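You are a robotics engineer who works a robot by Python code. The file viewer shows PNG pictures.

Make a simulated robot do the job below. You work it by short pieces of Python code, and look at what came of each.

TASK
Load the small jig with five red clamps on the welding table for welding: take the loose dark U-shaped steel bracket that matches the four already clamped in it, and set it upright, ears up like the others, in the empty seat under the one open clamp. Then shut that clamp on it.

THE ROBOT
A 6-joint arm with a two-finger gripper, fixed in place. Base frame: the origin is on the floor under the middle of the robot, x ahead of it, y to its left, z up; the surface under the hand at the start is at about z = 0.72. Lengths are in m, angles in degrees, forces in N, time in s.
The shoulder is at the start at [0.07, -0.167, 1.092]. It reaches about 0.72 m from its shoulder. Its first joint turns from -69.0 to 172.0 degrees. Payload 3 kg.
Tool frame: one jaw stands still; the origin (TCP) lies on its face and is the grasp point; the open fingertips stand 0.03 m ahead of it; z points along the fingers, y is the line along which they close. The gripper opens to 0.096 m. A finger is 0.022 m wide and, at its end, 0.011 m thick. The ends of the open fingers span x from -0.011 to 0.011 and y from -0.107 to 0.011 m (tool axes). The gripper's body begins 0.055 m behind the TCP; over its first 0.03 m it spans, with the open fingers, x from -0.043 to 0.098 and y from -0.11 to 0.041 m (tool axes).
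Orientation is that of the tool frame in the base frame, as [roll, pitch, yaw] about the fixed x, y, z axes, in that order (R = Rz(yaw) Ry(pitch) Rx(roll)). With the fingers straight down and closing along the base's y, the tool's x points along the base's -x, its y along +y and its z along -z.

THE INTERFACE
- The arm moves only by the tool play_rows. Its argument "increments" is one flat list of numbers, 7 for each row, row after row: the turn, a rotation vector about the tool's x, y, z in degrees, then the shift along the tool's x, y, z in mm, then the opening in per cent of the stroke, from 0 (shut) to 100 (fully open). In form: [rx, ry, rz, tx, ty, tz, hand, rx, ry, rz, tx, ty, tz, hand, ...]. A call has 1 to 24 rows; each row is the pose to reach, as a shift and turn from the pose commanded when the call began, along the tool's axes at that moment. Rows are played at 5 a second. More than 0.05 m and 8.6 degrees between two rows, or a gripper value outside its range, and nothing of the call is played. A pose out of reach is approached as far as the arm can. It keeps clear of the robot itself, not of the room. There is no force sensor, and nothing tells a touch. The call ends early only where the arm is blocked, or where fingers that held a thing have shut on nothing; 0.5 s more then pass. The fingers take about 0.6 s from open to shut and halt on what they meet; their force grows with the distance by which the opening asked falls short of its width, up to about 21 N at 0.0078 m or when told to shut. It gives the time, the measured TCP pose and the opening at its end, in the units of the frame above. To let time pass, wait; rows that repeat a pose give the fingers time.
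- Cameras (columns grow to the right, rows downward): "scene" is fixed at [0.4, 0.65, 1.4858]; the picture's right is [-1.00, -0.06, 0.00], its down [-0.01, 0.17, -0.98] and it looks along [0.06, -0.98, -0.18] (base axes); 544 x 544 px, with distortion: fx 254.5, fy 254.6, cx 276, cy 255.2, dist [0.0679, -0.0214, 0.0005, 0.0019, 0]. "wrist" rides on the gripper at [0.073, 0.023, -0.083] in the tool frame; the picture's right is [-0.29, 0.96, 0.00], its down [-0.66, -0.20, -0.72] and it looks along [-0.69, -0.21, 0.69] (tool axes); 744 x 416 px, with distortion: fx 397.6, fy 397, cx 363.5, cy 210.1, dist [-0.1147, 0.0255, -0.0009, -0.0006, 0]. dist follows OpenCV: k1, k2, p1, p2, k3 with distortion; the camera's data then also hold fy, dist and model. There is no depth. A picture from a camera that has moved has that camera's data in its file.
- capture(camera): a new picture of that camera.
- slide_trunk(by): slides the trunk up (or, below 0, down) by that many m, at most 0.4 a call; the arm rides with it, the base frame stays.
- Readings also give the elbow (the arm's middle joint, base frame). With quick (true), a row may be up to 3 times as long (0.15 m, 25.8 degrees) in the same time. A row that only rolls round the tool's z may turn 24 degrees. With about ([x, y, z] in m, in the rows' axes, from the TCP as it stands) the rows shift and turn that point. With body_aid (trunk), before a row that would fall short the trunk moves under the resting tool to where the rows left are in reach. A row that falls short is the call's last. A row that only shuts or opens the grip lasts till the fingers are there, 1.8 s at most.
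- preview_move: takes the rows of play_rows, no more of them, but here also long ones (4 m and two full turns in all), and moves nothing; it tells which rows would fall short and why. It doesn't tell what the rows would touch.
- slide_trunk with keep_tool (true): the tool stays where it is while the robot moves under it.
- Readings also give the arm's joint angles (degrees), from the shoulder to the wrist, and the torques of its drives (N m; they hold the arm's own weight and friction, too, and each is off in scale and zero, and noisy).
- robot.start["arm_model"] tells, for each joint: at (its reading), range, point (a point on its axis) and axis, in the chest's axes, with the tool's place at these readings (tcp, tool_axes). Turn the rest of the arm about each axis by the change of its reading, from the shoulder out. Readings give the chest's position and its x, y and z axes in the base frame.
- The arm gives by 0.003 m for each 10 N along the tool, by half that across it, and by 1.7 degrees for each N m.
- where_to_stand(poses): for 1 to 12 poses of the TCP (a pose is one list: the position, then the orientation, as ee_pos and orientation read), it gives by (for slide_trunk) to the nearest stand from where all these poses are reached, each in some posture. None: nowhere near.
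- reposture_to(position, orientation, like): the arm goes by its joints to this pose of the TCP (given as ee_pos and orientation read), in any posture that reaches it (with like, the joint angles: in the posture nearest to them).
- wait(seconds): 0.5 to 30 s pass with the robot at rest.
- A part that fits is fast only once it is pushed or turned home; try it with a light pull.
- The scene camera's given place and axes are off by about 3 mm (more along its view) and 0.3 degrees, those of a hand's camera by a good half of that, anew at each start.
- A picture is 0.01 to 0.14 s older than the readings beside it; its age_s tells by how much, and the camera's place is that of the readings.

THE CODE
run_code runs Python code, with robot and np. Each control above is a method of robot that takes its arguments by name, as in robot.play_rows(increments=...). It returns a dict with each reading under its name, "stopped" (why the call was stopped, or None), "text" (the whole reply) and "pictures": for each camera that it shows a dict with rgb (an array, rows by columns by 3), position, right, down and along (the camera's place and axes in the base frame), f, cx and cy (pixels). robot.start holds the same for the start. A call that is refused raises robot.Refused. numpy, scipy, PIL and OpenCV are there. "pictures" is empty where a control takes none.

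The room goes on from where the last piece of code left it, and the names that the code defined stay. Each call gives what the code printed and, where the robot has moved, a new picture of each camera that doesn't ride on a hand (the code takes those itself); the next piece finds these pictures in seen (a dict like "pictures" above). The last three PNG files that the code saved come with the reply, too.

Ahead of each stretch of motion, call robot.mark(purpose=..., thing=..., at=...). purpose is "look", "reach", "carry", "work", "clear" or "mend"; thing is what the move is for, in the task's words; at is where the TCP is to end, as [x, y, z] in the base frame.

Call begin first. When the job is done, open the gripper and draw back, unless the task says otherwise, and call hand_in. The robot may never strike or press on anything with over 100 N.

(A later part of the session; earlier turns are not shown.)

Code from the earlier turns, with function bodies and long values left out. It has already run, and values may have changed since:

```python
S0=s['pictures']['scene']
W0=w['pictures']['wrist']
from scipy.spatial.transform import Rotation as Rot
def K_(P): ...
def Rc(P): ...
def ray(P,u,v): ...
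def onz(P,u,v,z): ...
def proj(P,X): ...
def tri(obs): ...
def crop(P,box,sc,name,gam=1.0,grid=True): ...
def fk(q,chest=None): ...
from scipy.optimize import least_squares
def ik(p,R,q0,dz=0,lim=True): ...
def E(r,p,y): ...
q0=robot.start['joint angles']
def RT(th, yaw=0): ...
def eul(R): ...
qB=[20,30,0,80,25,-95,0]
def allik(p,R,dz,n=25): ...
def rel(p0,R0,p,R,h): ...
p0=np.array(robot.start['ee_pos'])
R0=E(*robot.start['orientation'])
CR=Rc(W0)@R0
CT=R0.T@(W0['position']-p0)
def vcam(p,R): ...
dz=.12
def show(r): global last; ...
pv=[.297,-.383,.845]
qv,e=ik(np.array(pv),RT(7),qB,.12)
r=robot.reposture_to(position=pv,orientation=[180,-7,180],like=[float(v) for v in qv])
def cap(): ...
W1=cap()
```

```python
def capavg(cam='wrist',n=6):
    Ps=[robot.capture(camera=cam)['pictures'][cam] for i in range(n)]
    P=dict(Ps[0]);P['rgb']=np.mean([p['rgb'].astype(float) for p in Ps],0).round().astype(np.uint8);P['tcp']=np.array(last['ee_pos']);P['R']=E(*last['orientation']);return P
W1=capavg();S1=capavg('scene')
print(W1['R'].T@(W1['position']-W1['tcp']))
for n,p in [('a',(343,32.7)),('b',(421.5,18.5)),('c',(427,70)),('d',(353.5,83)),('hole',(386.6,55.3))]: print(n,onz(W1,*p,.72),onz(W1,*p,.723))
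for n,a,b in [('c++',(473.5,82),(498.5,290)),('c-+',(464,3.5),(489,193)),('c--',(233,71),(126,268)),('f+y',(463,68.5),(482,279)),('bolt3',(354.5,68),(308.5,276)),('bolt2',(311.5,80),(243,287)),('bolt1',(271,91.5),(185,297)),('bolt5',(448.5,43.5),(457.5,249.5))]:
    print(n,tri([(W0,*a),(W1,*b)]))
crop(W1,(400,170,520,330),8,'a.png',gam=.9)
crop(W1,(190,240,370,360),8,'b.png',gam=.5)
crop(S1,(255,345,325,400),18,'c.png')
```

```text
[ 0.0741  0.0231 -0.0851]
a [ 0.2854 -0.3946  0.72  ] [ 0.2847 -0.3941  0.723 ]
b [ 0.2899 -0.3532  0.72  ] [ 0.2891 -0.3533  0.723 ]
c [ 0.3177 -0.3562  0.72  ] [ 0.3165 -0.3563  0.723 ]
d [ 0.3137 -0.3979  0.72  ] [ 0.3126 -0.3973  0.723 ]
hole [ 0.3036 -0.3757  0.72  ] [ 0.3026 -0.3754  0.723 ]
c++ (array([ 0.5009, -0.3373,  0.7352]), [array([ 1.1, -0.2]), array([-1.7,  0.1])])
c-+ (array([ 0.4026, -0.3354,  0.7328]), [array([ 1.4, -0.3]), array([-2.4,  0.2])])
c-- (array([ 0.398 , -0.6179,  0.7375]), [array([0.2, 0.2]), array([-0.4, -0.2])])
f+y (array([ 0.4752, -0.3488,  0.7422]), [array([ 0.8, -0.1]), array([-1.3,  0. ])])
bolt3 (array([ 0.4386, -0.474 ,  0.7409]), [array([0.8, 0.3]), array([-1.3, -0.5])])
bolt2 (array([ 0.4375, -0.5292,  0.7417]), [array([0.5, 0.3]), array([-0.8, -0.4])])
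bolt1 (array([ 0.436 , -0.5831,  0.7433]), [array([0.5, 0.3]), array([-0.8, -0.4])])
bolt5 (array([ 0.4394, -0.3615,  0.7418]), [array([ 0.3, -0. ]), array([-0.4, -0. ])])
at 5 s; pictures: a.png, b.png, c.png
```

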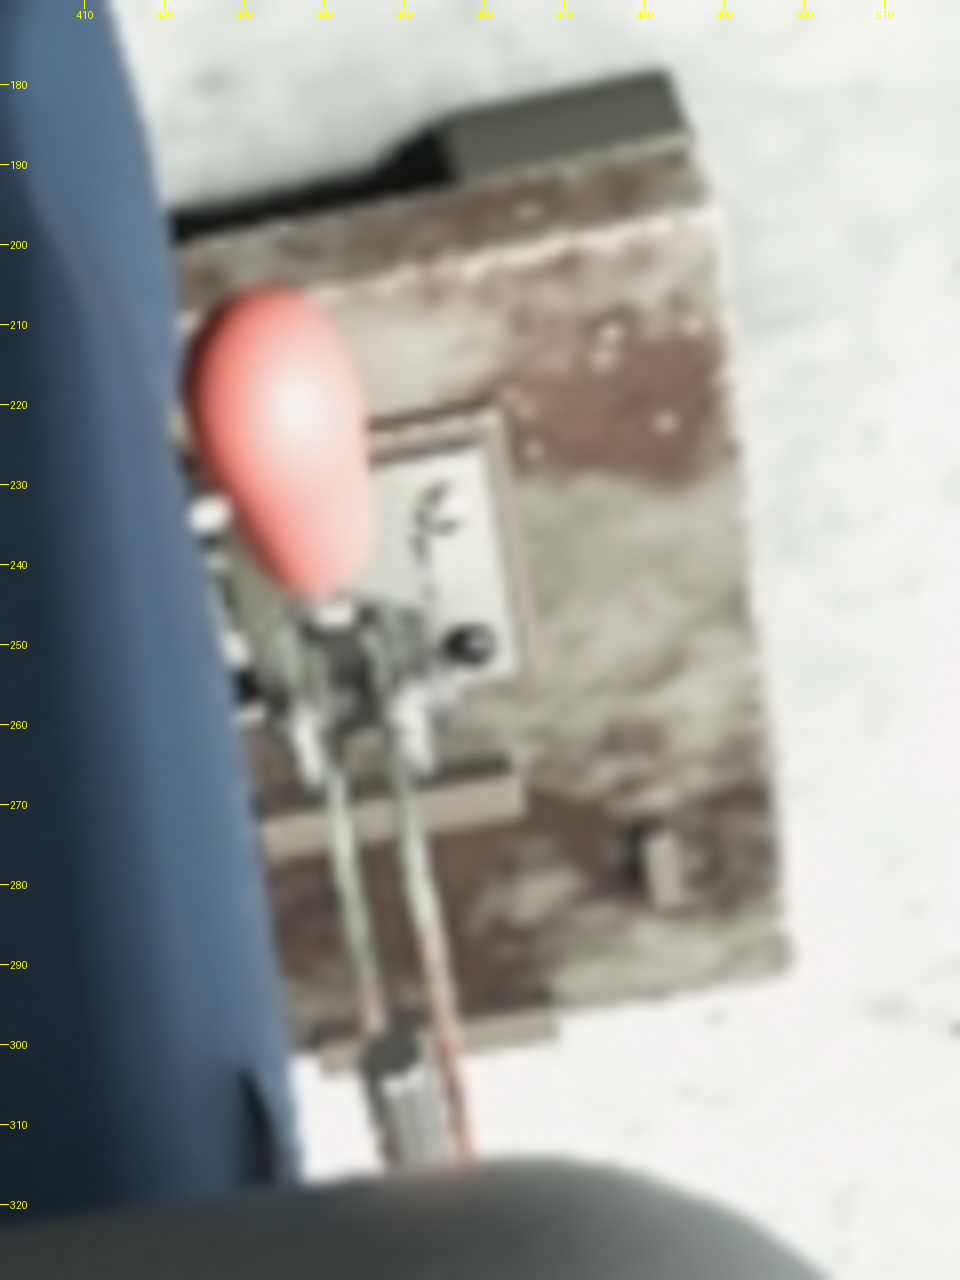

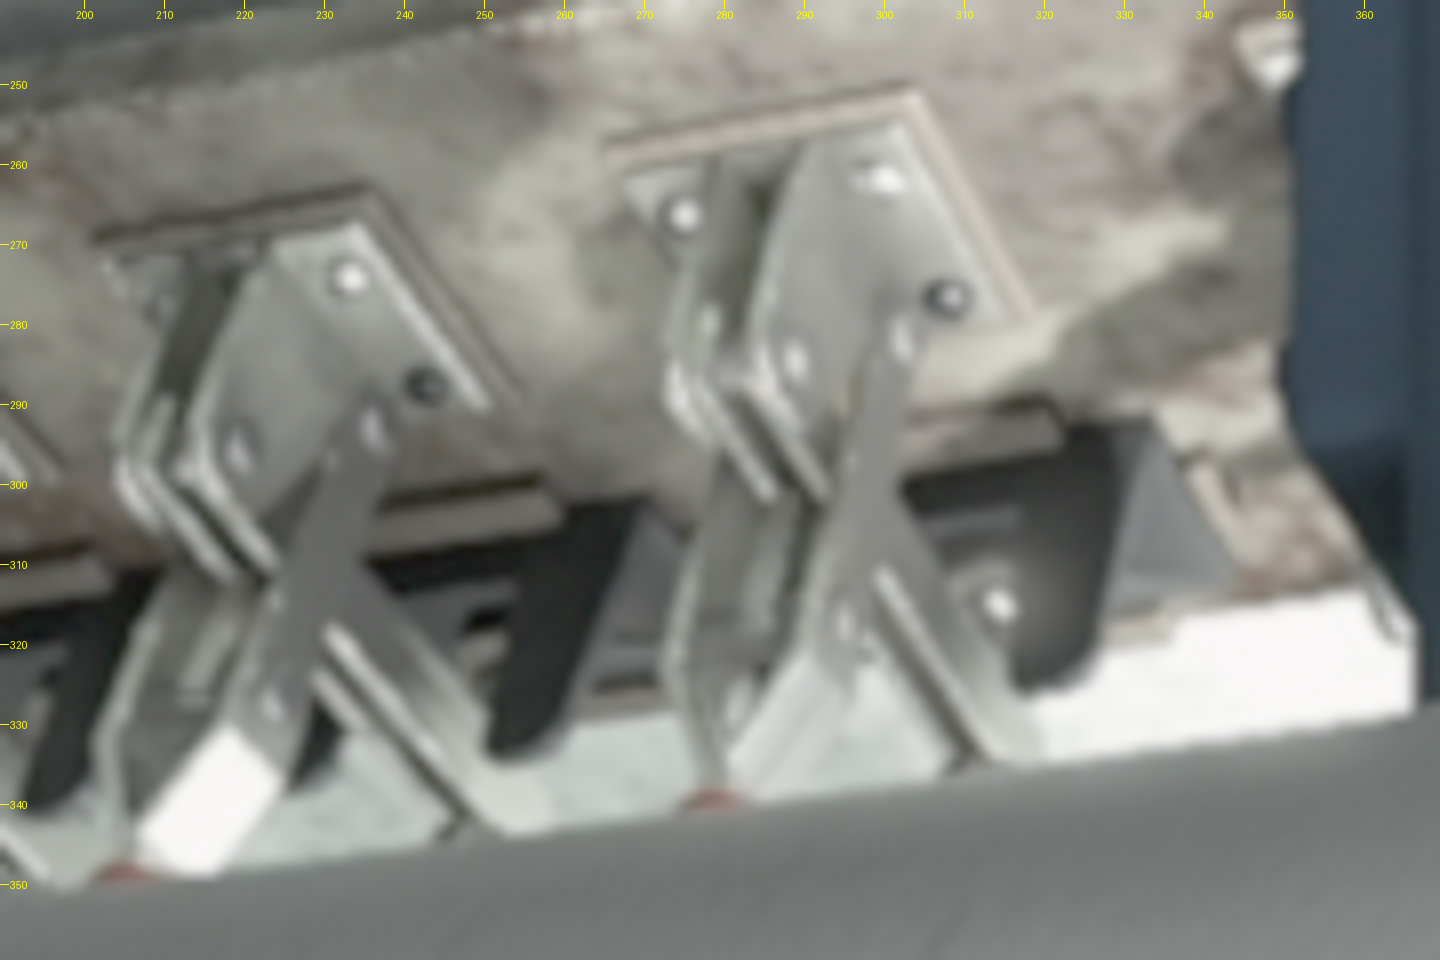

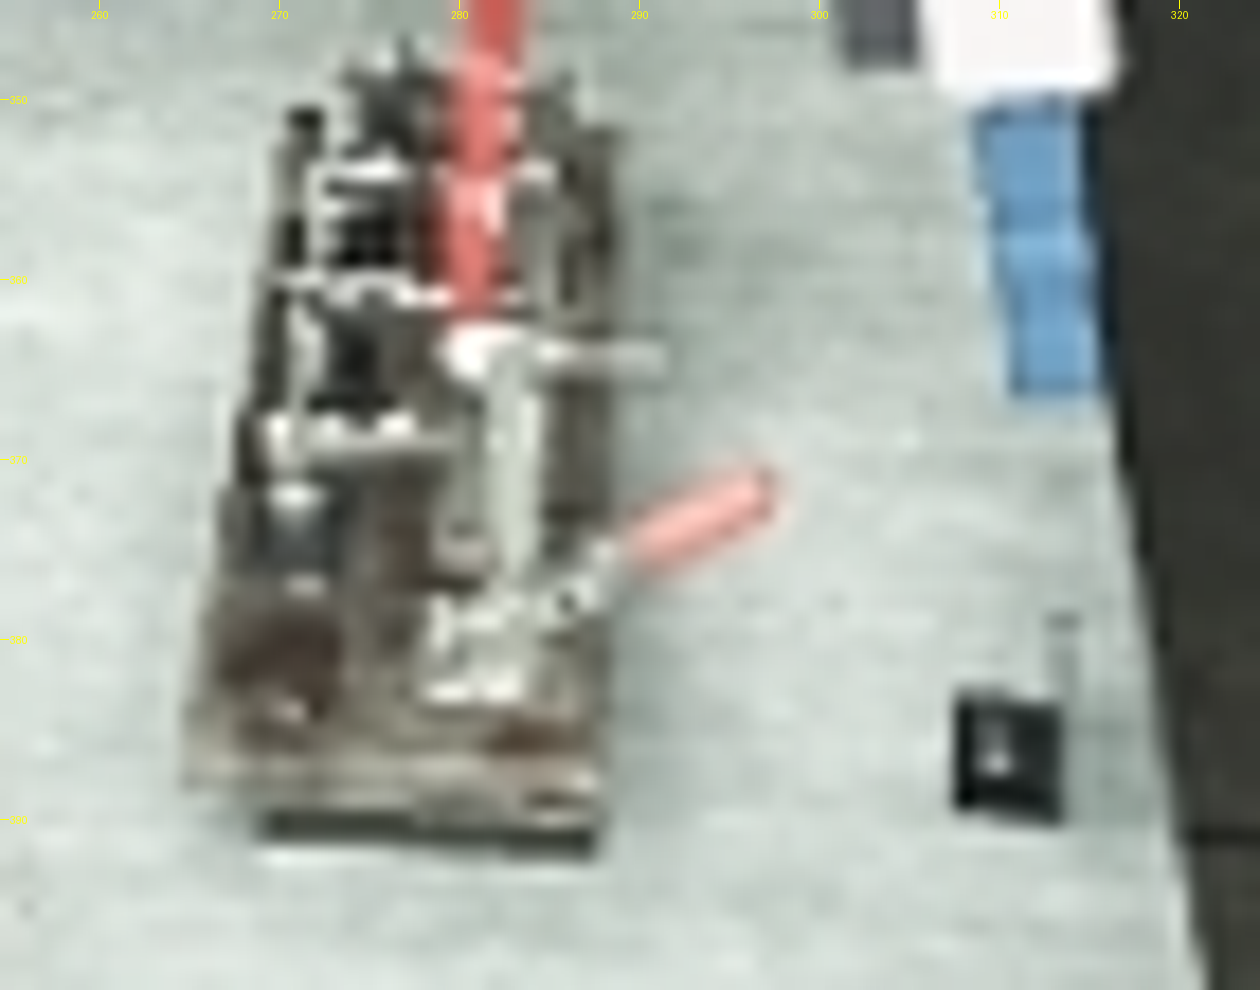

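```python
def RB(phi,th=0,yaw=0): return (Rot.from_euler('z',yaw,degrees=True)*Rot.from_euler('y',th,degrees=True)*Rot.from_euler('x',-phi,degrees=True)).as_matrix()@E(180,0,90)
print(RB(18))
qB2=[0,30,0,90,30,-90,100]
for tip,R in (([.296,-.355,.785],RB(18,0,-6)),([.292,-.36,.732],RB(18,0,-6)),([.295,-.35,.78],RB(18,0,-6)),([.35,-.31,.79],RB(18,0,-3)),([.43,-.31,.79],RB(18)),([.47,-.34,.78],RB(18)),([.468,-.357,.747],RB(18)),([.468,-.33,.80],RB(18)),([.34,-.372,.77],RB(0,-18)),([.34,-.372,.77],RB(10,-18)),([.42,-.372,.815],RB(0,-10)),([.42,-.372,.815],RB(10,-10)),([.38,-.35,.88],RB(10,-10))):
    q,e=ik(np.array(tip)-.03*R[:,2],R,qB2,.12);print(tip,q.round(0),round(e,1))
for n,a,b in [('c++',(473.8,82),(498.7,290.5)),('c-+',(464,3.5),(489,195.5))]:
    print(n,tri([(W0,*a),(W1,*b)]))
print('foot',onz(W1,482.5,178,.72),onz(W1,482.5,178,.717),onz(W1,489,195.5,.735))
print(tri([(S1,309.8,386.2),(W1,386.6,55.3)]),tri([(S1,313.4,390.2),(W1,421.5,18.5)]))
print('handle tip',tri([(S1,296.5,371.8),(W1,434,217)]))
print('c++',tri([(S1,264.7,386.5),(W1,498.7,290.5)]),'c-+',tri([(S1,288,387.5),(W1,489,195.5)]),'foot',tri([(S1,287.5,392.2),(W1,482.5,178)]))
# finger outline in tool frame, on the plane x=0.011
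def onplane(P,u,v,p,n):
    d=ray(P,u,v);o=np.array(P['position']);n=np.array(n,float);return o+d*((np.array(p)-o)@n)/(d@n)
CT=np.array([.073,.023,-.083])
TC=vcam(np.zeros(3),np.eye(3))
for p in [(355.5,92),(386,86),(404,145),(420,200),(436,300),(350,290)]: print(p,onplane(TC,*p,[.011,0,0],[1,0,0]))
print(proj(TC,[[.011,0,.03],[.011,.011,.03],[.011,-.096,.03],[-.011,-.096,.03]]))
crop(W1,(80,150,170,230),10,'a.png')
```

```text
[[ 0.      1.      0.    ]
 [ 0.9511 -0.     -0.309 ]
 [-0.309   0.     -0.9511]]
[0.296, -0.355, 0.785] [ -14.   21.    0.  113.    3. -102.  101.] 0.0
[0.292, -0.36, 0.732] [-14.  18.   0. 102.  -1. -90. 100.] 0.0
[0.295, -0.35, 0.78] [ -14.   19.    0.  113.    1. -101.  101.] 0.0
[0.35, -0.31, 0.79] [  -0.    5.    0.  103.  -13. -104.   90.] 0.0
[0.43, -0.31, 0.79] [ 16.   4.   0.  82. -15. -98.  87.] 0.0
[0.47, -0.34, 0.78] [ 27.   7.   0.  65. -11. -91.  87.] 0.0
[0.468, -0.357, 0.747] [ 28.   9.   0.  55. -10. -82.  87.] 0.0
[0.468, -0.33, 0.8] [ 26.   6.   0.  70. -12. -96.  86.] 0.0
[0.34, -0.372, 0.77] [-31.  54.   0. 113.  39. -56. 112.] 0.0
[0.34, -0.372, 0.77] [-26.  39.   0. 114.  19. -69. 110.] 0.0
[0.42, -0.372, 0.815] [  5.  36.   0.  98.  35. -91.  94.] 0.0
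[0.42, -0.372, 0.815] [  6.  26.   0.  99.  16. -94.  93.] 0.0
[0.38, -0.35, 0.88] [  -3.   38.    0.  122.   28. -105.  107.] 0.0
c++ (array([ 0.5005, -0.3372,  0.7361]), [array([ 1. , -0.1]), array([-1.6,  0.1])])
c-+ (array([ 0.4009, -0.3361,  0.7374]), [array([ 1.3, -0.3]), array([-2.3,  0.2])])
foot [ 0.3995 -0.3352  0.72  ] [ 0.4018 -0.3349  0.717 ] [ 0.4031 -0.3344  0.735 ]
(array([ 0.3096, -0.3775,  0.7168]), [array([1.1, 0.6]), array([-0.5,  9.3])]) (array([ 0.2957, -0.3544,  0.7167]), [array([1.1, 0.5]), array([-0.4, 10. ])])
handle tip (array([ 0.3708, -0.3706,  0.7864]), [array([0.5, 0.7]), array([-1.6,  6.5])])
c++ (array([ 0.5073, -0.3371,  0.735 ]), [array([0.4, 0.8]), array([-1.2,  4.1])]) c-+ (array([ 0.4066, -0.3359,  0.7363]), [array([0.7, 0.8]), array([-1.3,  5.9])]) foot (array([ 0.4084, -0.336 ,  0.7144]), [array([0.7, 0.8]), array([-1.2,  5.8])])
(355.5, 92) [0.011  0.0012 0.0323]
(386, 86) [0.011  0.0113 0.0309]
(404, 145) [ 0.011   0.0148 -0.0012]
(420, 200) [ 0.011   0.0168 -0.0217]
(436, 300) [ 0.011   0.0173 -0.0467]
(350, 290) [ 0.011   0.0013 -0.0417]
[[351.7776  96.6932]
 [385.0921  87.6954]
 [115.1441 166.1421]
 [150.9828 204.3685]]
at 5 s; pictures: a.png
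```

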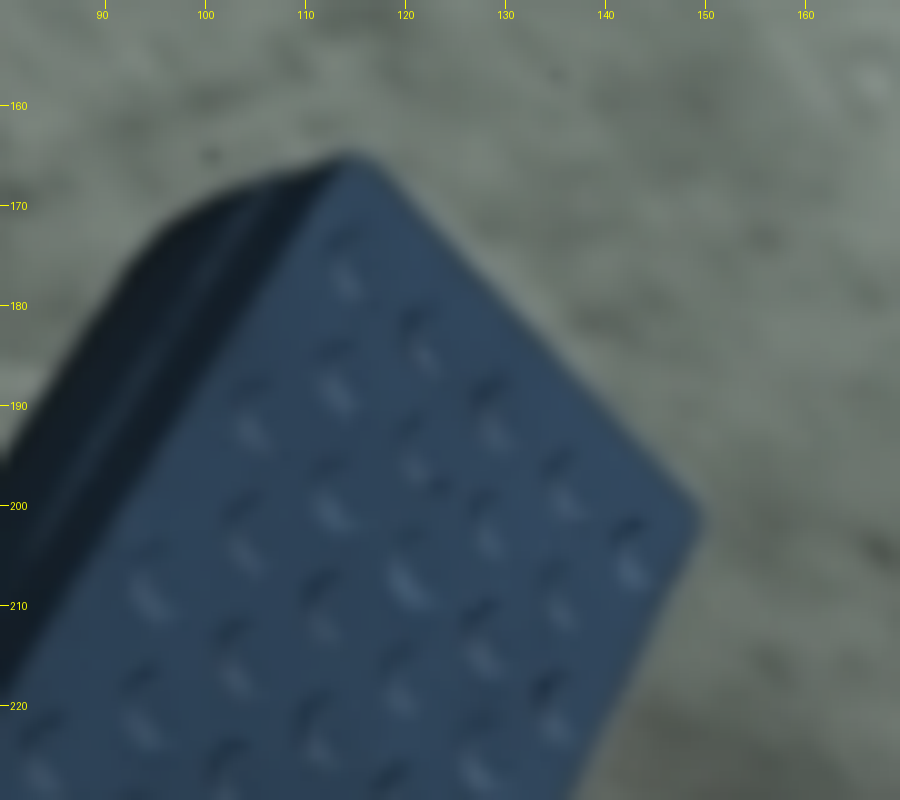

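```python
ZT=.718
A=onz(W1,343,32.7,ZT);B=onz(W1,421.5,18.5,ZT);ey=(B-A)/np.linalg.norm(B-A);ex=np.cross(ey,[0,0,1]);Bm=(A+B)/2
print(A,B,np.linalg.norm(B-A),np.degrees(np.arctan2(ex[1],ex[0])))
for p in [(409,38),(418.5,34),(400.5,38),(397,28),(367.5,33.5),(356,47.5),(364.5,44)]:
    X=onplane(W1,*p,A,ex);print(p,((X-Bm)@ey).round(4),(X[2]-ZT).round(4))
print('thick',(onz(W1,410,43.5,.746)-Bm)@ex,(onz(W1,409,38,.746)-Bm)@ex,'depth',(onz(W1,390,76.5,ZT+.003)-Bm)@ex)
from scipy.spatial.transform import Slerp
from scipy.interpolate import PchipInterpolator, CubicSpline
cmd=dict(p=np.array(pv),R=E(180,-7,180),h=100)
def tipof(): return cmd['p']+.03*cmd['R'][:,2]
def path(wps,n,ease=.5):
    # wps: list of (tip,R,h); smooth path from the commanded pose
    T=[tipof()]+[np.array(w[0],float) for w in wps];Rs=Rot.from_matrix([cmd['R']]+[w[1] for w in wps]);H=[cmd['h']]+[w[2] for w in wps]
    d=[max(np.linalg.norm(T[i+1]-T[i]),(Rs[i].inv()*Rs[i+1]).magnitude()*.2,1e-4) for i in range(len(wps))]
    s=np.r_[0,np.cumsum(d)];s/=s[-1];f=PchipInterpolator(s,np.array(T));sl=Slerp(s,Rs);out=[]
    for t in np.arange(1,n+1)/n:
        u=min(1,(1-ease)*t+ease*(3*t*t-2*t**3));R=sl(u).as_matrix();out.append((f(u)-.03*R[:,2],R,float(np.interp(u,s,H))))
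    return out
def rows(ps): return sum([rel(cmd['p'],cmd['R'],*x) for x in ps],[])
def prev(ps): print(robot.preview_move(increments=rows(ps))['text'])
def play(ps):
    r=robot.play_rows(increments=rows(ps));show(r)
    if r['stopped']: print(r['text'])
    cmd.update(p=np.array(ps[-1][0]),R=ps[-1][1],h=ps[-1][2]);print('cmd',cmd['p'],np.round(eul(cmd['R']),1));return r
yb=np.degrees(np.arctan2(ex[1],ex[0]))
RG=RB(18,0,yb)
tipG=Bm+ey*.012+ex*.003+[0,0,.013]
tipP=tipG+ex*.004-RG[:,2]*.035
print(tipG,tipP)
ps=path([(tipP,RG,22)],15,.4);prev(ps)
```

```text
[ 0.2859 -0.3949  0.718 ] [ 0.2904 -0.3532  0.718 ] 0.04199005166305922 -6.200226220017768
(409, 38) 0.0125 0.0309
(418.5, 34) 0.0172 0.0271
(400.5, 38) 0.0087 0.0286
(397, 28) 0.0077 0.0102
(367.5, 33.5) -0.0074 0.0106
(356, 47.5) -0.0124 0.0311
(364.5, 44) -0.0084 0.028
thick 0.0034671404474937054 0.0008388829056013131 depth 0.027373129077968617
[ 0.2924 -0.3624  0.731 ] [ 0.2975 -0.3521  0.7643]
every row is in reach
at 5 s; pictures: scene
```

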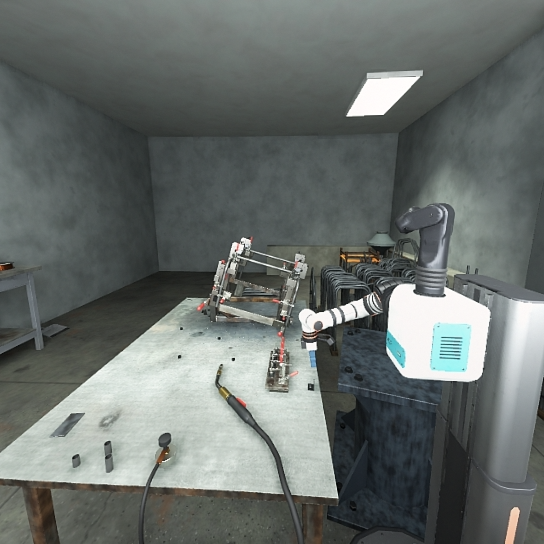

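```python
robot.mark(purpose='reach',thing='loose U-shaped steel bracket',at=[float(v) for v in tipG-.03*RG[:,2]])
play(ps)
W2=capavg();print(W2['position']-W2['R']@CT)
crop(W2,(0,0,744,416),2,'a.png');crop(W2,(270,0,440,140),8,'b.png',gam=.6)
print(proj(W2,[A,B,B+ex*.028,A+ex*.028]))
```

```text
{'stopped': None, 'clock': 8.0, 'ee_pos': [0.297, -0.3428, 0.792], 'orientation': [180.0, 18.2, 83.9], 'gripper_width': 0.0204, 'joint angles': [-13.5, 17.2, 0.0, 108.8, -1.3, -97.9, 99.7], 'joint torques': [3.5, 3.41, -0.13, 5.36, -1.09, -0.28, -0.24], 'chest position': [-0.0, -0.0012, 1.2124]}
cmd [ 0.2985 -0.3429  0.7928] [180.   18.   83.8]
[ 0.2987 -0.3414  0.7931]
[[365.9839 107.3113]
 [337.6216  43.6054]
 [404.8446  23.6657]
 [421.6858  92.7541]]
at 8 s; pictures: scene, a.png, b.png
```

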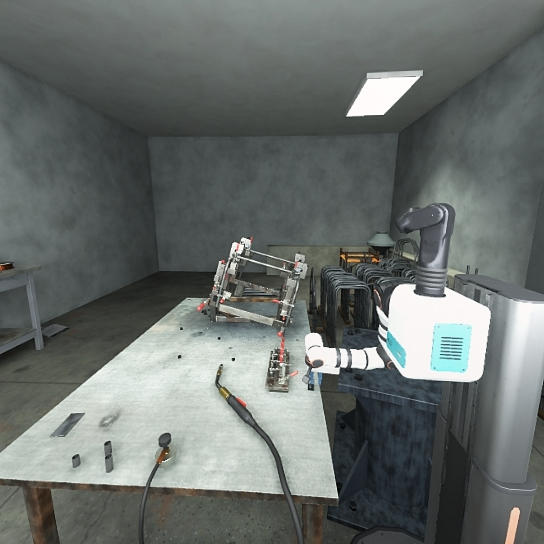

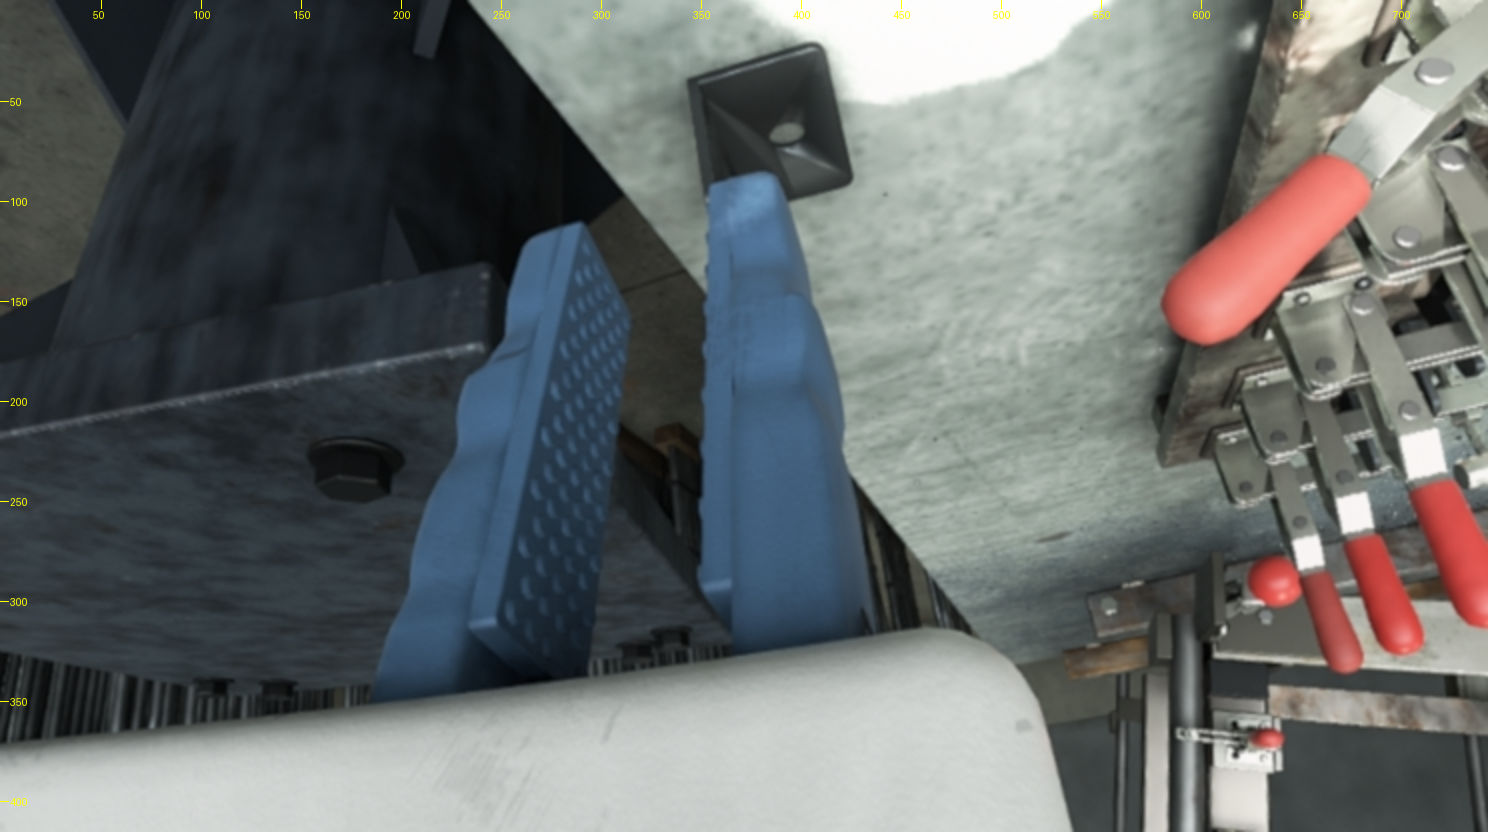

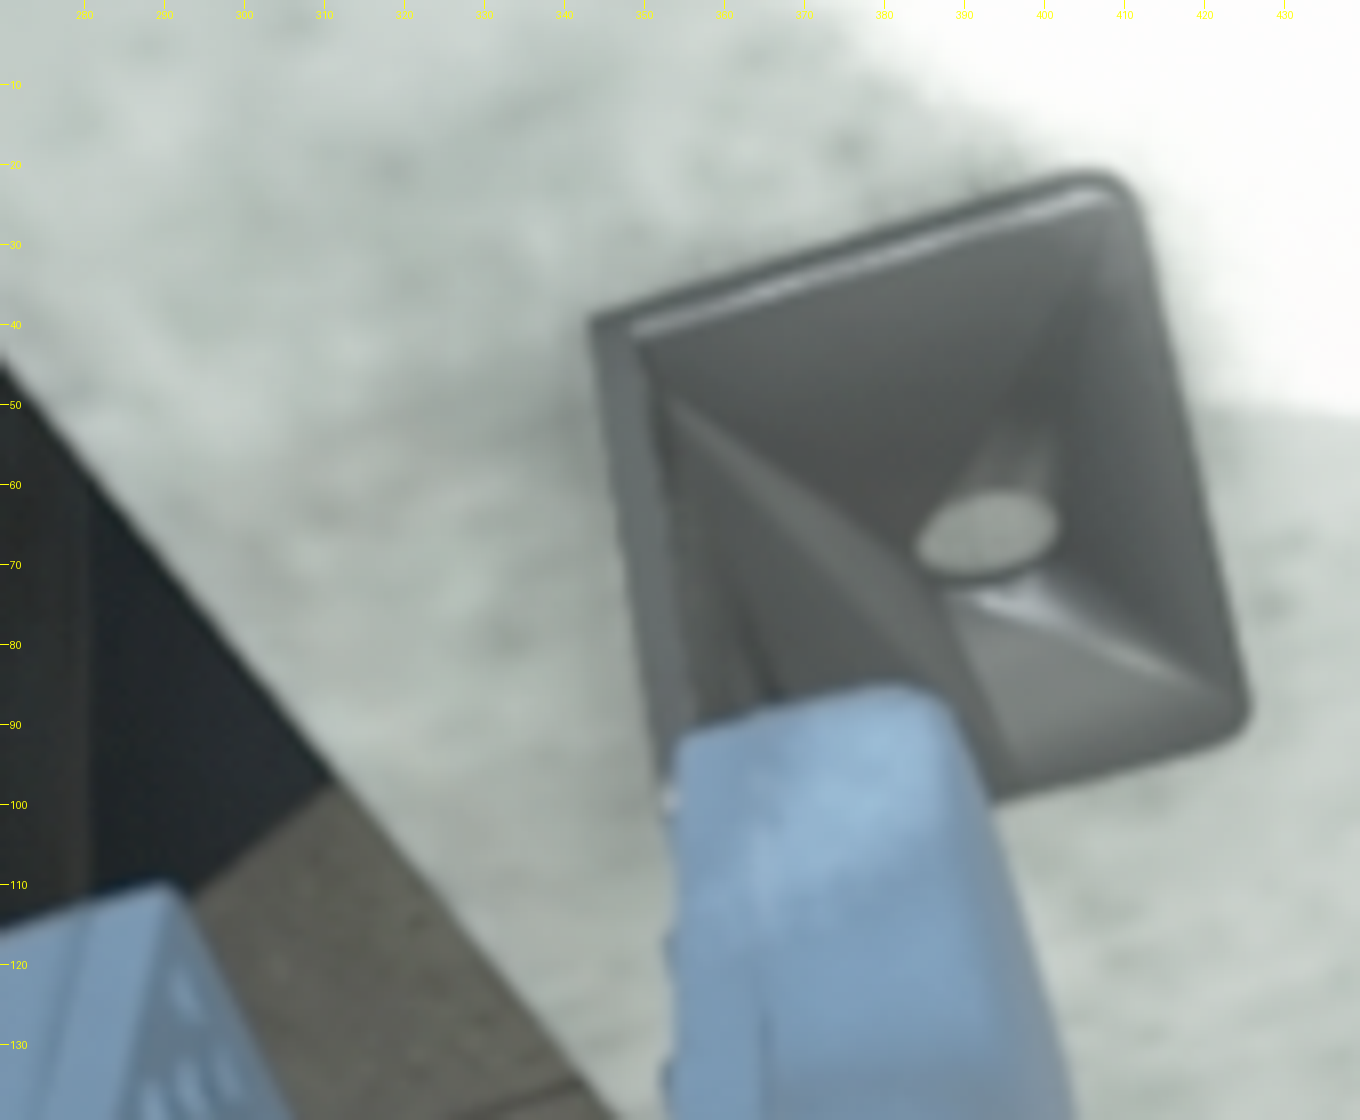

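```python
def corr(P,c,dp=np.zeros(6)):
    M=Rc(P);Q=dict(P);Q['position']=np.array(P['position'])+M.T@c[:3]+dp[:3]
    M=Rot.from_rotvec(c[3:]).as_matrix()@M@Rot.from_rotvec(dp[3:]).as_matrix();Q.update(right=M[0],down=M[1],along=M[2]);return Q
print(Rc(W1)@W1['R'],Rc(W2)@W2['R'],CR)
CR=Rot.from_matrix([CR,Rc(W1)@W1['R'],Rc(W2)@W2['R']]).mean().as_matrix();TC=vcam(np.zeros(3),np.eye(3))
views={0:W0,1:W1,2:W2}
obs={'c++':[(0,473.8,82),(1,498.7,290.5)],'c-+':[(0,464,3.5),(1,489,195.5)],'c--':[(0,233,71),(1,126,268)],'bolt3':[(0,354.5,68),(1,307.8,276.8)],'bolt2':[(0,311.5,80),(1,242.5,287.7)],'bolt1':[(0,271,91.5),(1,185,297)],'bolt5':[(0,448.5,43.5),(1,458,250)],
'hole':[(1,386.6,55.3),(2,392.8,66)],'B':[(1,421.5,18.5),(2,343,39)],'ball':[(0,174.7,149.7),(2,636.5,290.5)]}
fing=[([.011,0,.03],(354.3,92),1),([.011,-.0961,.03],(114.5,164),-1),([-.011,-.0961,.03],(150.5,201),-1),([.011,-.0204,.03],(291,109.5),-1),([-.011,-.0204,.03],(314.5,160),-1)]
def BA():
    names=list(obs);vs=list(views);X0=np.array([tri([(views[i],u,v) for i,u,v in obs[n]])[0] for n in names])
    def un(x): return x[:6],x[6:9],x[9:9+6*len(vs)].reshape(-1,6),x[9+6*len(vs):].reshape(-1,3)
    def f(x):
        c,g,dp,X=un(x);V={k:corr(views[k],c,dp[i]) for i,k in enumerate(vs)};T=corr(TC,c)
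        r=[c[:3]/.002,c[3:]/.004,g/.0007,(dp[:,:3]/.0007).ravel(),(dp[:,3:]/.002).ravel()]
        for n,Xi in zip(names,X):
            for i,u,v in obs[n]: r.append((proj(V[i],Xi)[0]-[u,v])/.6)
        for p,uv,s in fing: r.append((proj(T,np.array(p)+[np.sign(p[0])*g[0],s*g[1],g[2]])[0]-uv)/.7)
        return np.concatenate(r)
    r=least_squares(f,np.r_[np.zeros(9+6*len(vs)),X0.ravel()],x_scale=.001);c,g,dp,X=un(r.x)
    print('cost',r.cost,'c',c,'g',g);print(dp)
    return c,{k:corr(views[k],c,dp[i]) for i,k in enumerate(vs)},dict(zip(names,X))
cc,V,PT=BA();print(PT)
Q=corr(W2,cc)
for p,z in [((343,39),0),((402,21),0),((413,29),.003),((425,84),.003),((348.5,42),.003),((352,97),.028)]:
    X=onz(Q,*p,ZT+z);print(p,X,(X-Bm)@ex,(X-Bm)@ey)
crop(W2,(560,0,744,200),6,'a.png')
```

```text
[[-0.2961  0.9552  0.0005]
 [-0.6606 -0.2044 -0.7224]
 [-0.6899 -0.2142  0.6915]] [[-0.2956  0.9553  0.    ]
 [-0.66   -0.2042 -0.723 ]
 [-0.6907 -0.2137  0.6909]] [[-0.293   0.9561  0.0008]
 [-0.6599 -0.2016 -0.7238]
 [-0.6919 -0.2126  0.69  ]]
cost 7.336870659842915 c [ 0.0001  0.0015 -0.0011  0.0011 -0.0013 -0.0005] g [0.0001 0.001  0.0001]
[[-0.      0.0003 -0.     -0.0013 -0.0001 -0.0002]
 [ 0.0003 -0.0006  0.0001  0.001   0.0006  0.0008]
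 [-0.0003  0.0003 -0.0001 -0.0002 -0.0003 -0.0001]]
{'c++': array([ 0.5004, -0.3369,  0.7396]), 'c-+': array([ 0.4011, -0.3358,  0.741 ]), 'c--': array([ 0.3974, -0.6152,  0.7422]), 'bolt3': array([ 0.4369, -0.4725,  0.7473]), 'bolt2': array([ 0.4359, -0.527 ,  0.7478]), 'bolt1': array([ 0.4351, -0.5807,  0.7479]), 'bolt5': array([ 0.4387, -0.3613,  0.7466]), 'hole': array([ 0.3061, -0.3766,  0.718 ]), 'B': array([ 0.2924, -0.3538,  0.7172]), 'ball': array([ 0.457 , -0.7281,  0.7796])}
(343, 39) [ 0.2929 -0.3535  0.718 ] 0.002546674223055629 0.020949212169266384
(402, 21) [ 0.3175 -0.3559  0.718 ] 0.02729914264744075 0.02116729051290896
(413, 29) [ 0.3207 -0.3591  0.721 ] 0.030771215444784204 0.018376766907290634
(425, 84) [ 0.317  -0.3916  0.721 ] 0.03061906566507924 -0.014388036016429987
(348.5, 42) [ 0.2951 -0.3535  0.721 ] 0.004749994313311757 0.021179117993765397
(352, 97) [ 0.2926 -0.3577  0.746 ] 0.00271997591121049 0.016685598553890874
at 8 s; pictures: a.png
```

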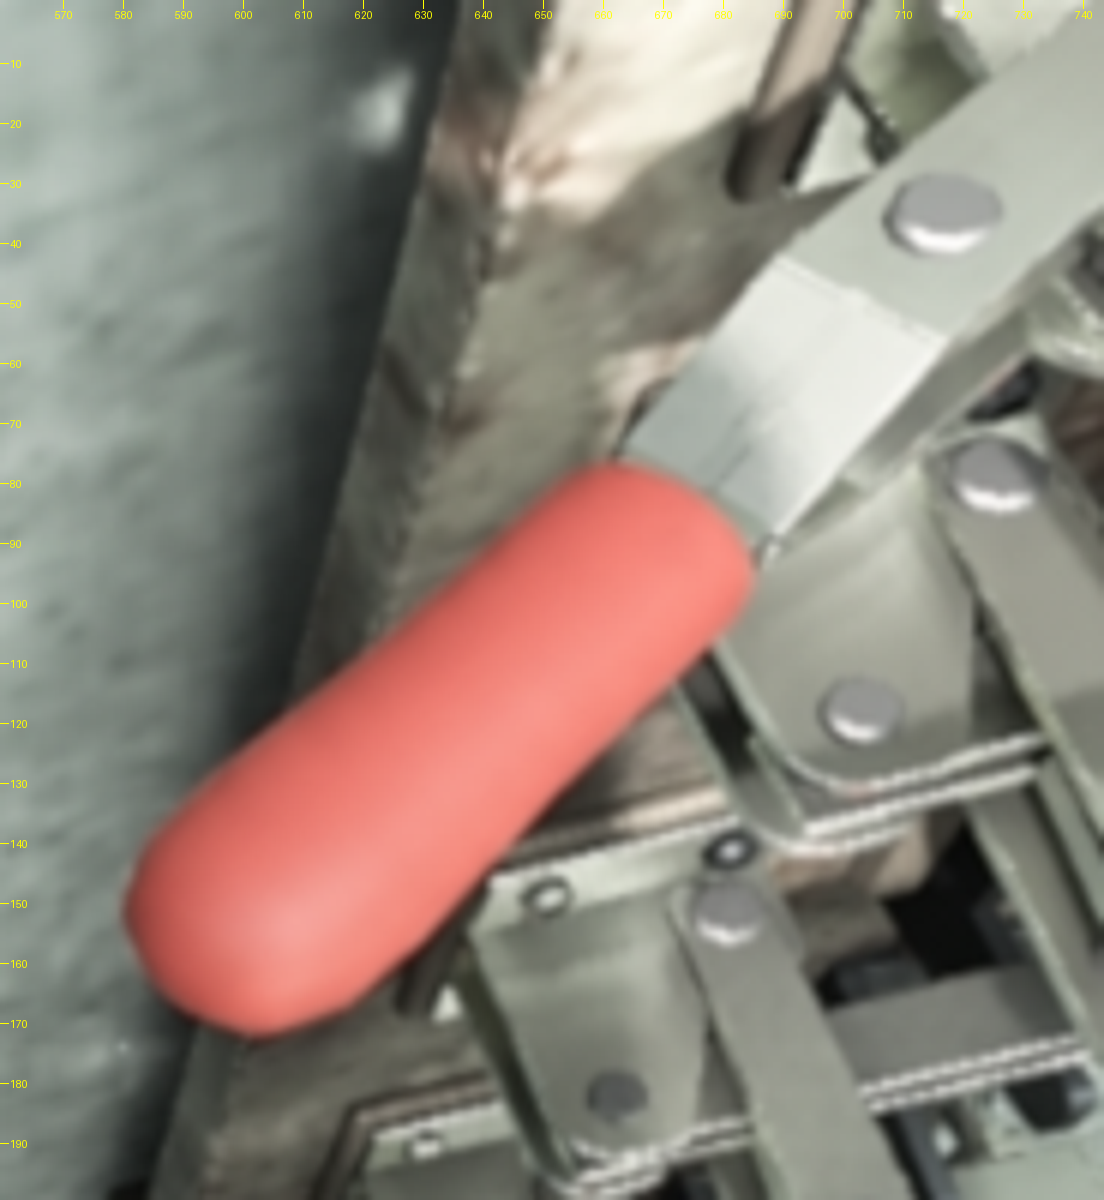

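```python
tipG=Bm+ey*.011+ex*.0056+[0,0,.013]
ps=path([(tipP+RG[:,2]*.02-ey*.0005,RG,18),(tipG,RG,14)],6,.7)
ps+= [(ps[-1][0],RG,0)]
play(ps)
W3=capavg();print(W3['position']-W3['R']@CT)
crop(W3,(0,0,744,416),2,'a.png');crop(W3,(290,40,460,180),8,'b.png',gam=.6)
```

```text
{'stopped': None, 'clock': 10.0, 'ee_pos': [0.2968, -0.3553, 0.7609], 'orientation': [-179.9, 18.0, 83.8], 'gripper_width': 0.0024, 'joint angles': [-13.5, 18.2, 0.0, 101.4, -0.2, -90.5, 100.0], 'joint torques': [3.45, 3.45, -0.12, 5.26, -1.11, -0.29, -0.18], 'chest position': [-0.0001, -0.0015, 1.2124]}
cmd [ 0.2959 -0.3545  0.7595] [180.   18.   83.8]
[ 0.2961 -0.3546  0.7613]
at 10 s; pictures: scene, a.png, b.png
```

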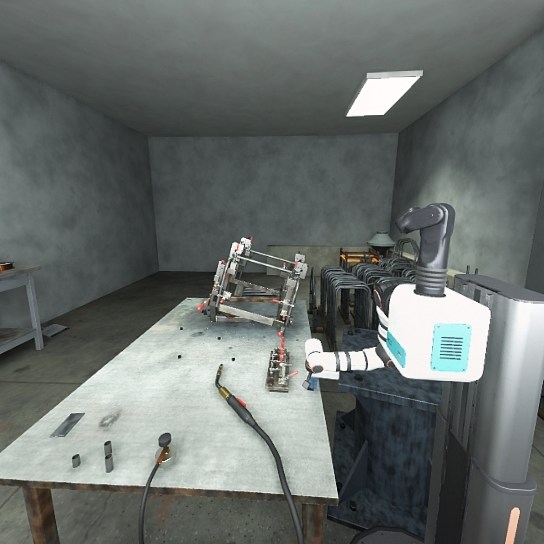

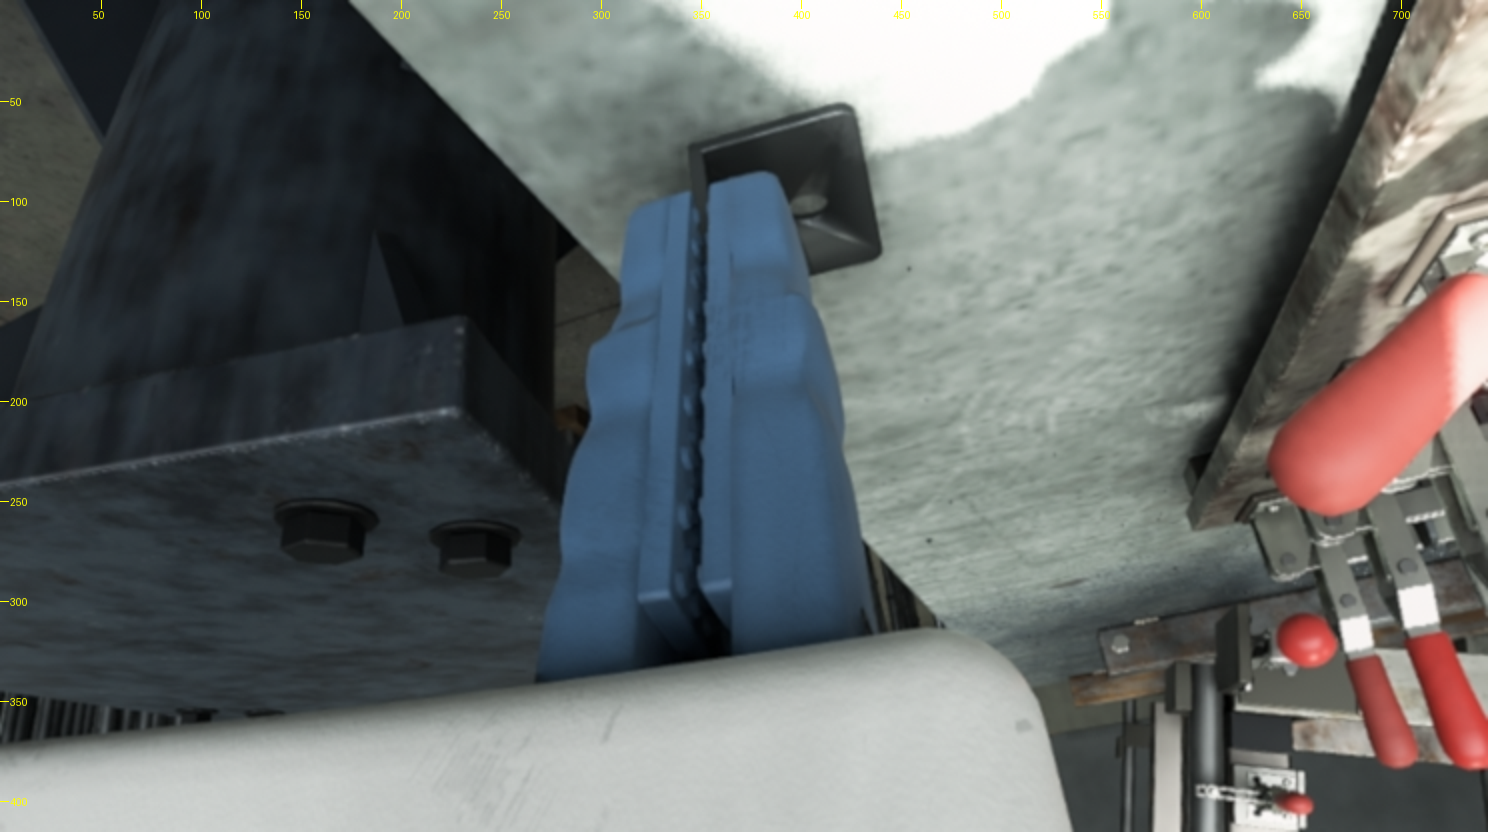

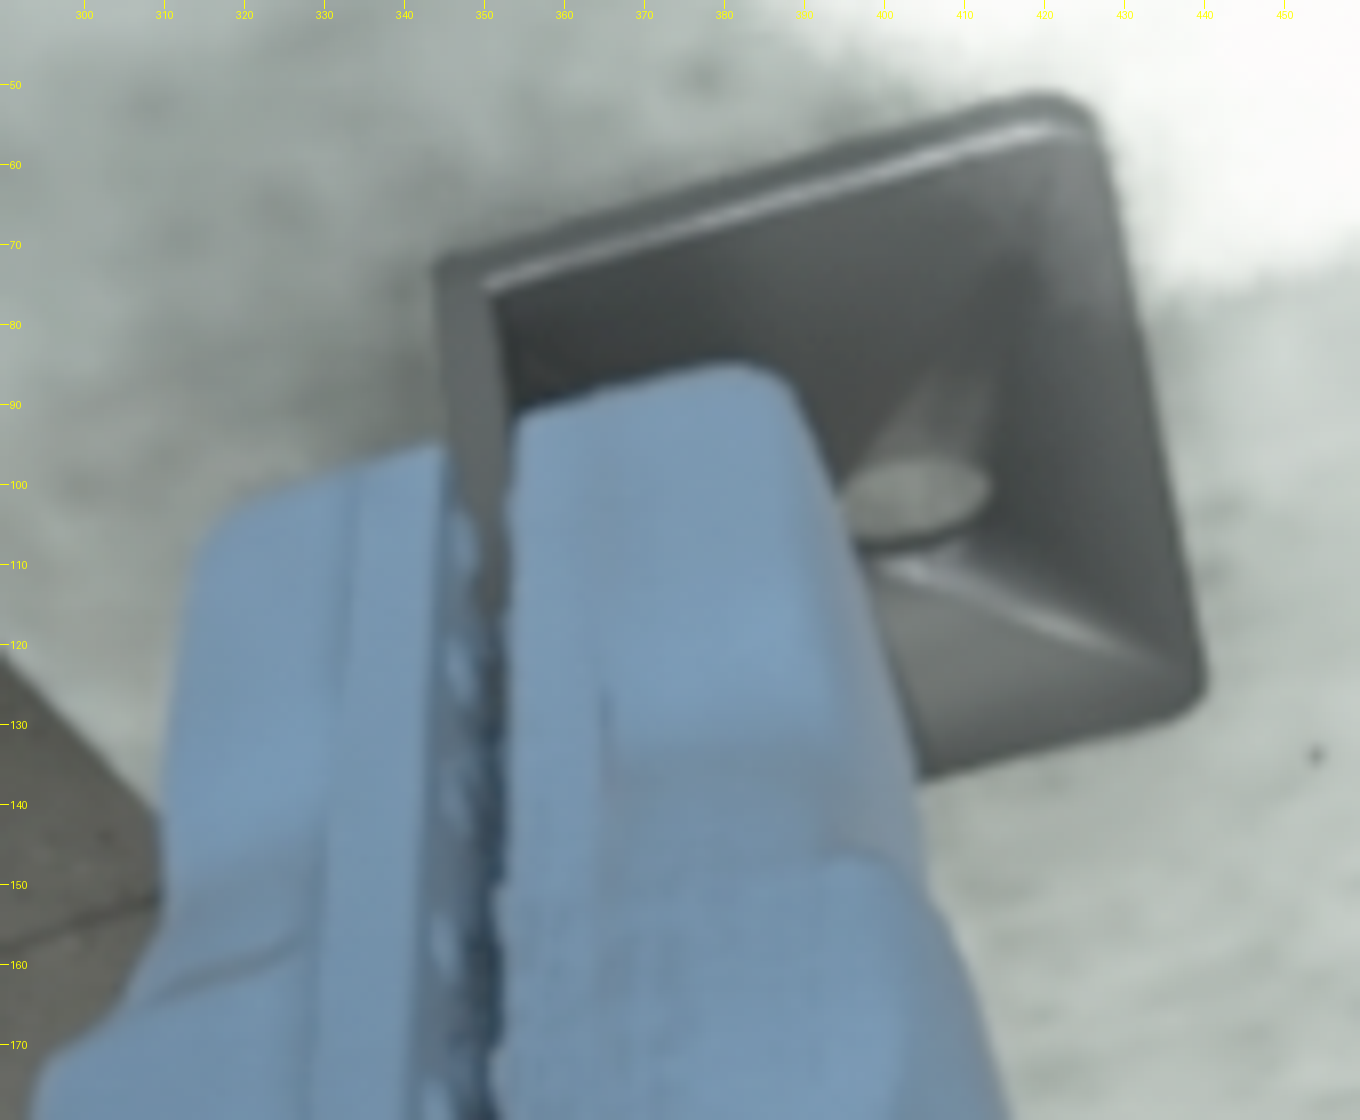

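```python
RS=RB(18,0,-.6)
t1=np.array([.425,-.313,.785])
print(proj(vcam(t1-.03*RS[:,2],RS),[[.462,-.35,.738],[.462,-.396,.738],[.5,-.35,.738],[.5,-.396,.738]]))
ps=path([(tipG+[0,.008,.025],RG,0),([.335,-.316,.78],RB(18,0,-4),0),(t1,RS,0)],11,.7);prev(ps)
prev(ps+[(np.array(t)-.03*RS[:,2],RS,0) for t in ([.468,-.325,.78],[.468,-.361,.765],[.468,-.361,.748])])
if 'every row' in robot.preview_move(increments=rows(ps))['text']:
    robot.mark(purpose='carry',thing='U-shaped steel bracket',at=[float(v) for v in np.array([.468,-.361,.751])-.03*RS[:,2]])
    play(ps)
    W4=capavg();print(W4['position']-W4['R']@CT)
    crop(W4,(0,0,744,416),2,'a.png');crop(W4,(400,0,580,150),8,'b.png',gam=.8)
```

```text
[[453.9124  71.1985]
 [462.0401 129.0406]
 [537.7744  49.5622]
 [531.1507 112.5116]]
every row is in reach
every row is in reach
{'stopped': None, 'clock': 12.8, 'ee_pos': [0.4249, -0.3057, 0.8126], 'orientation': [-180.0, 17.7, 89.6], 'gripper_width': 0.0024, 'joint angles': [15.4, 4.4, 0.0, 82.7, -13.7, -97.6, 87.4], 'joint torques': [8.15, 1.03, -0.18, 5.95, -1.28, -0.35, -0.17], 'chest position': [0.0013, -0.0035, 1.2119]}
cmd [ 0.4251 -0.3037  0.8135] [180.   18.   89.4]
[ 0.4259 -0.3049  0.8135]
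at 13 s; pictures: scene, a.png, b.png
```

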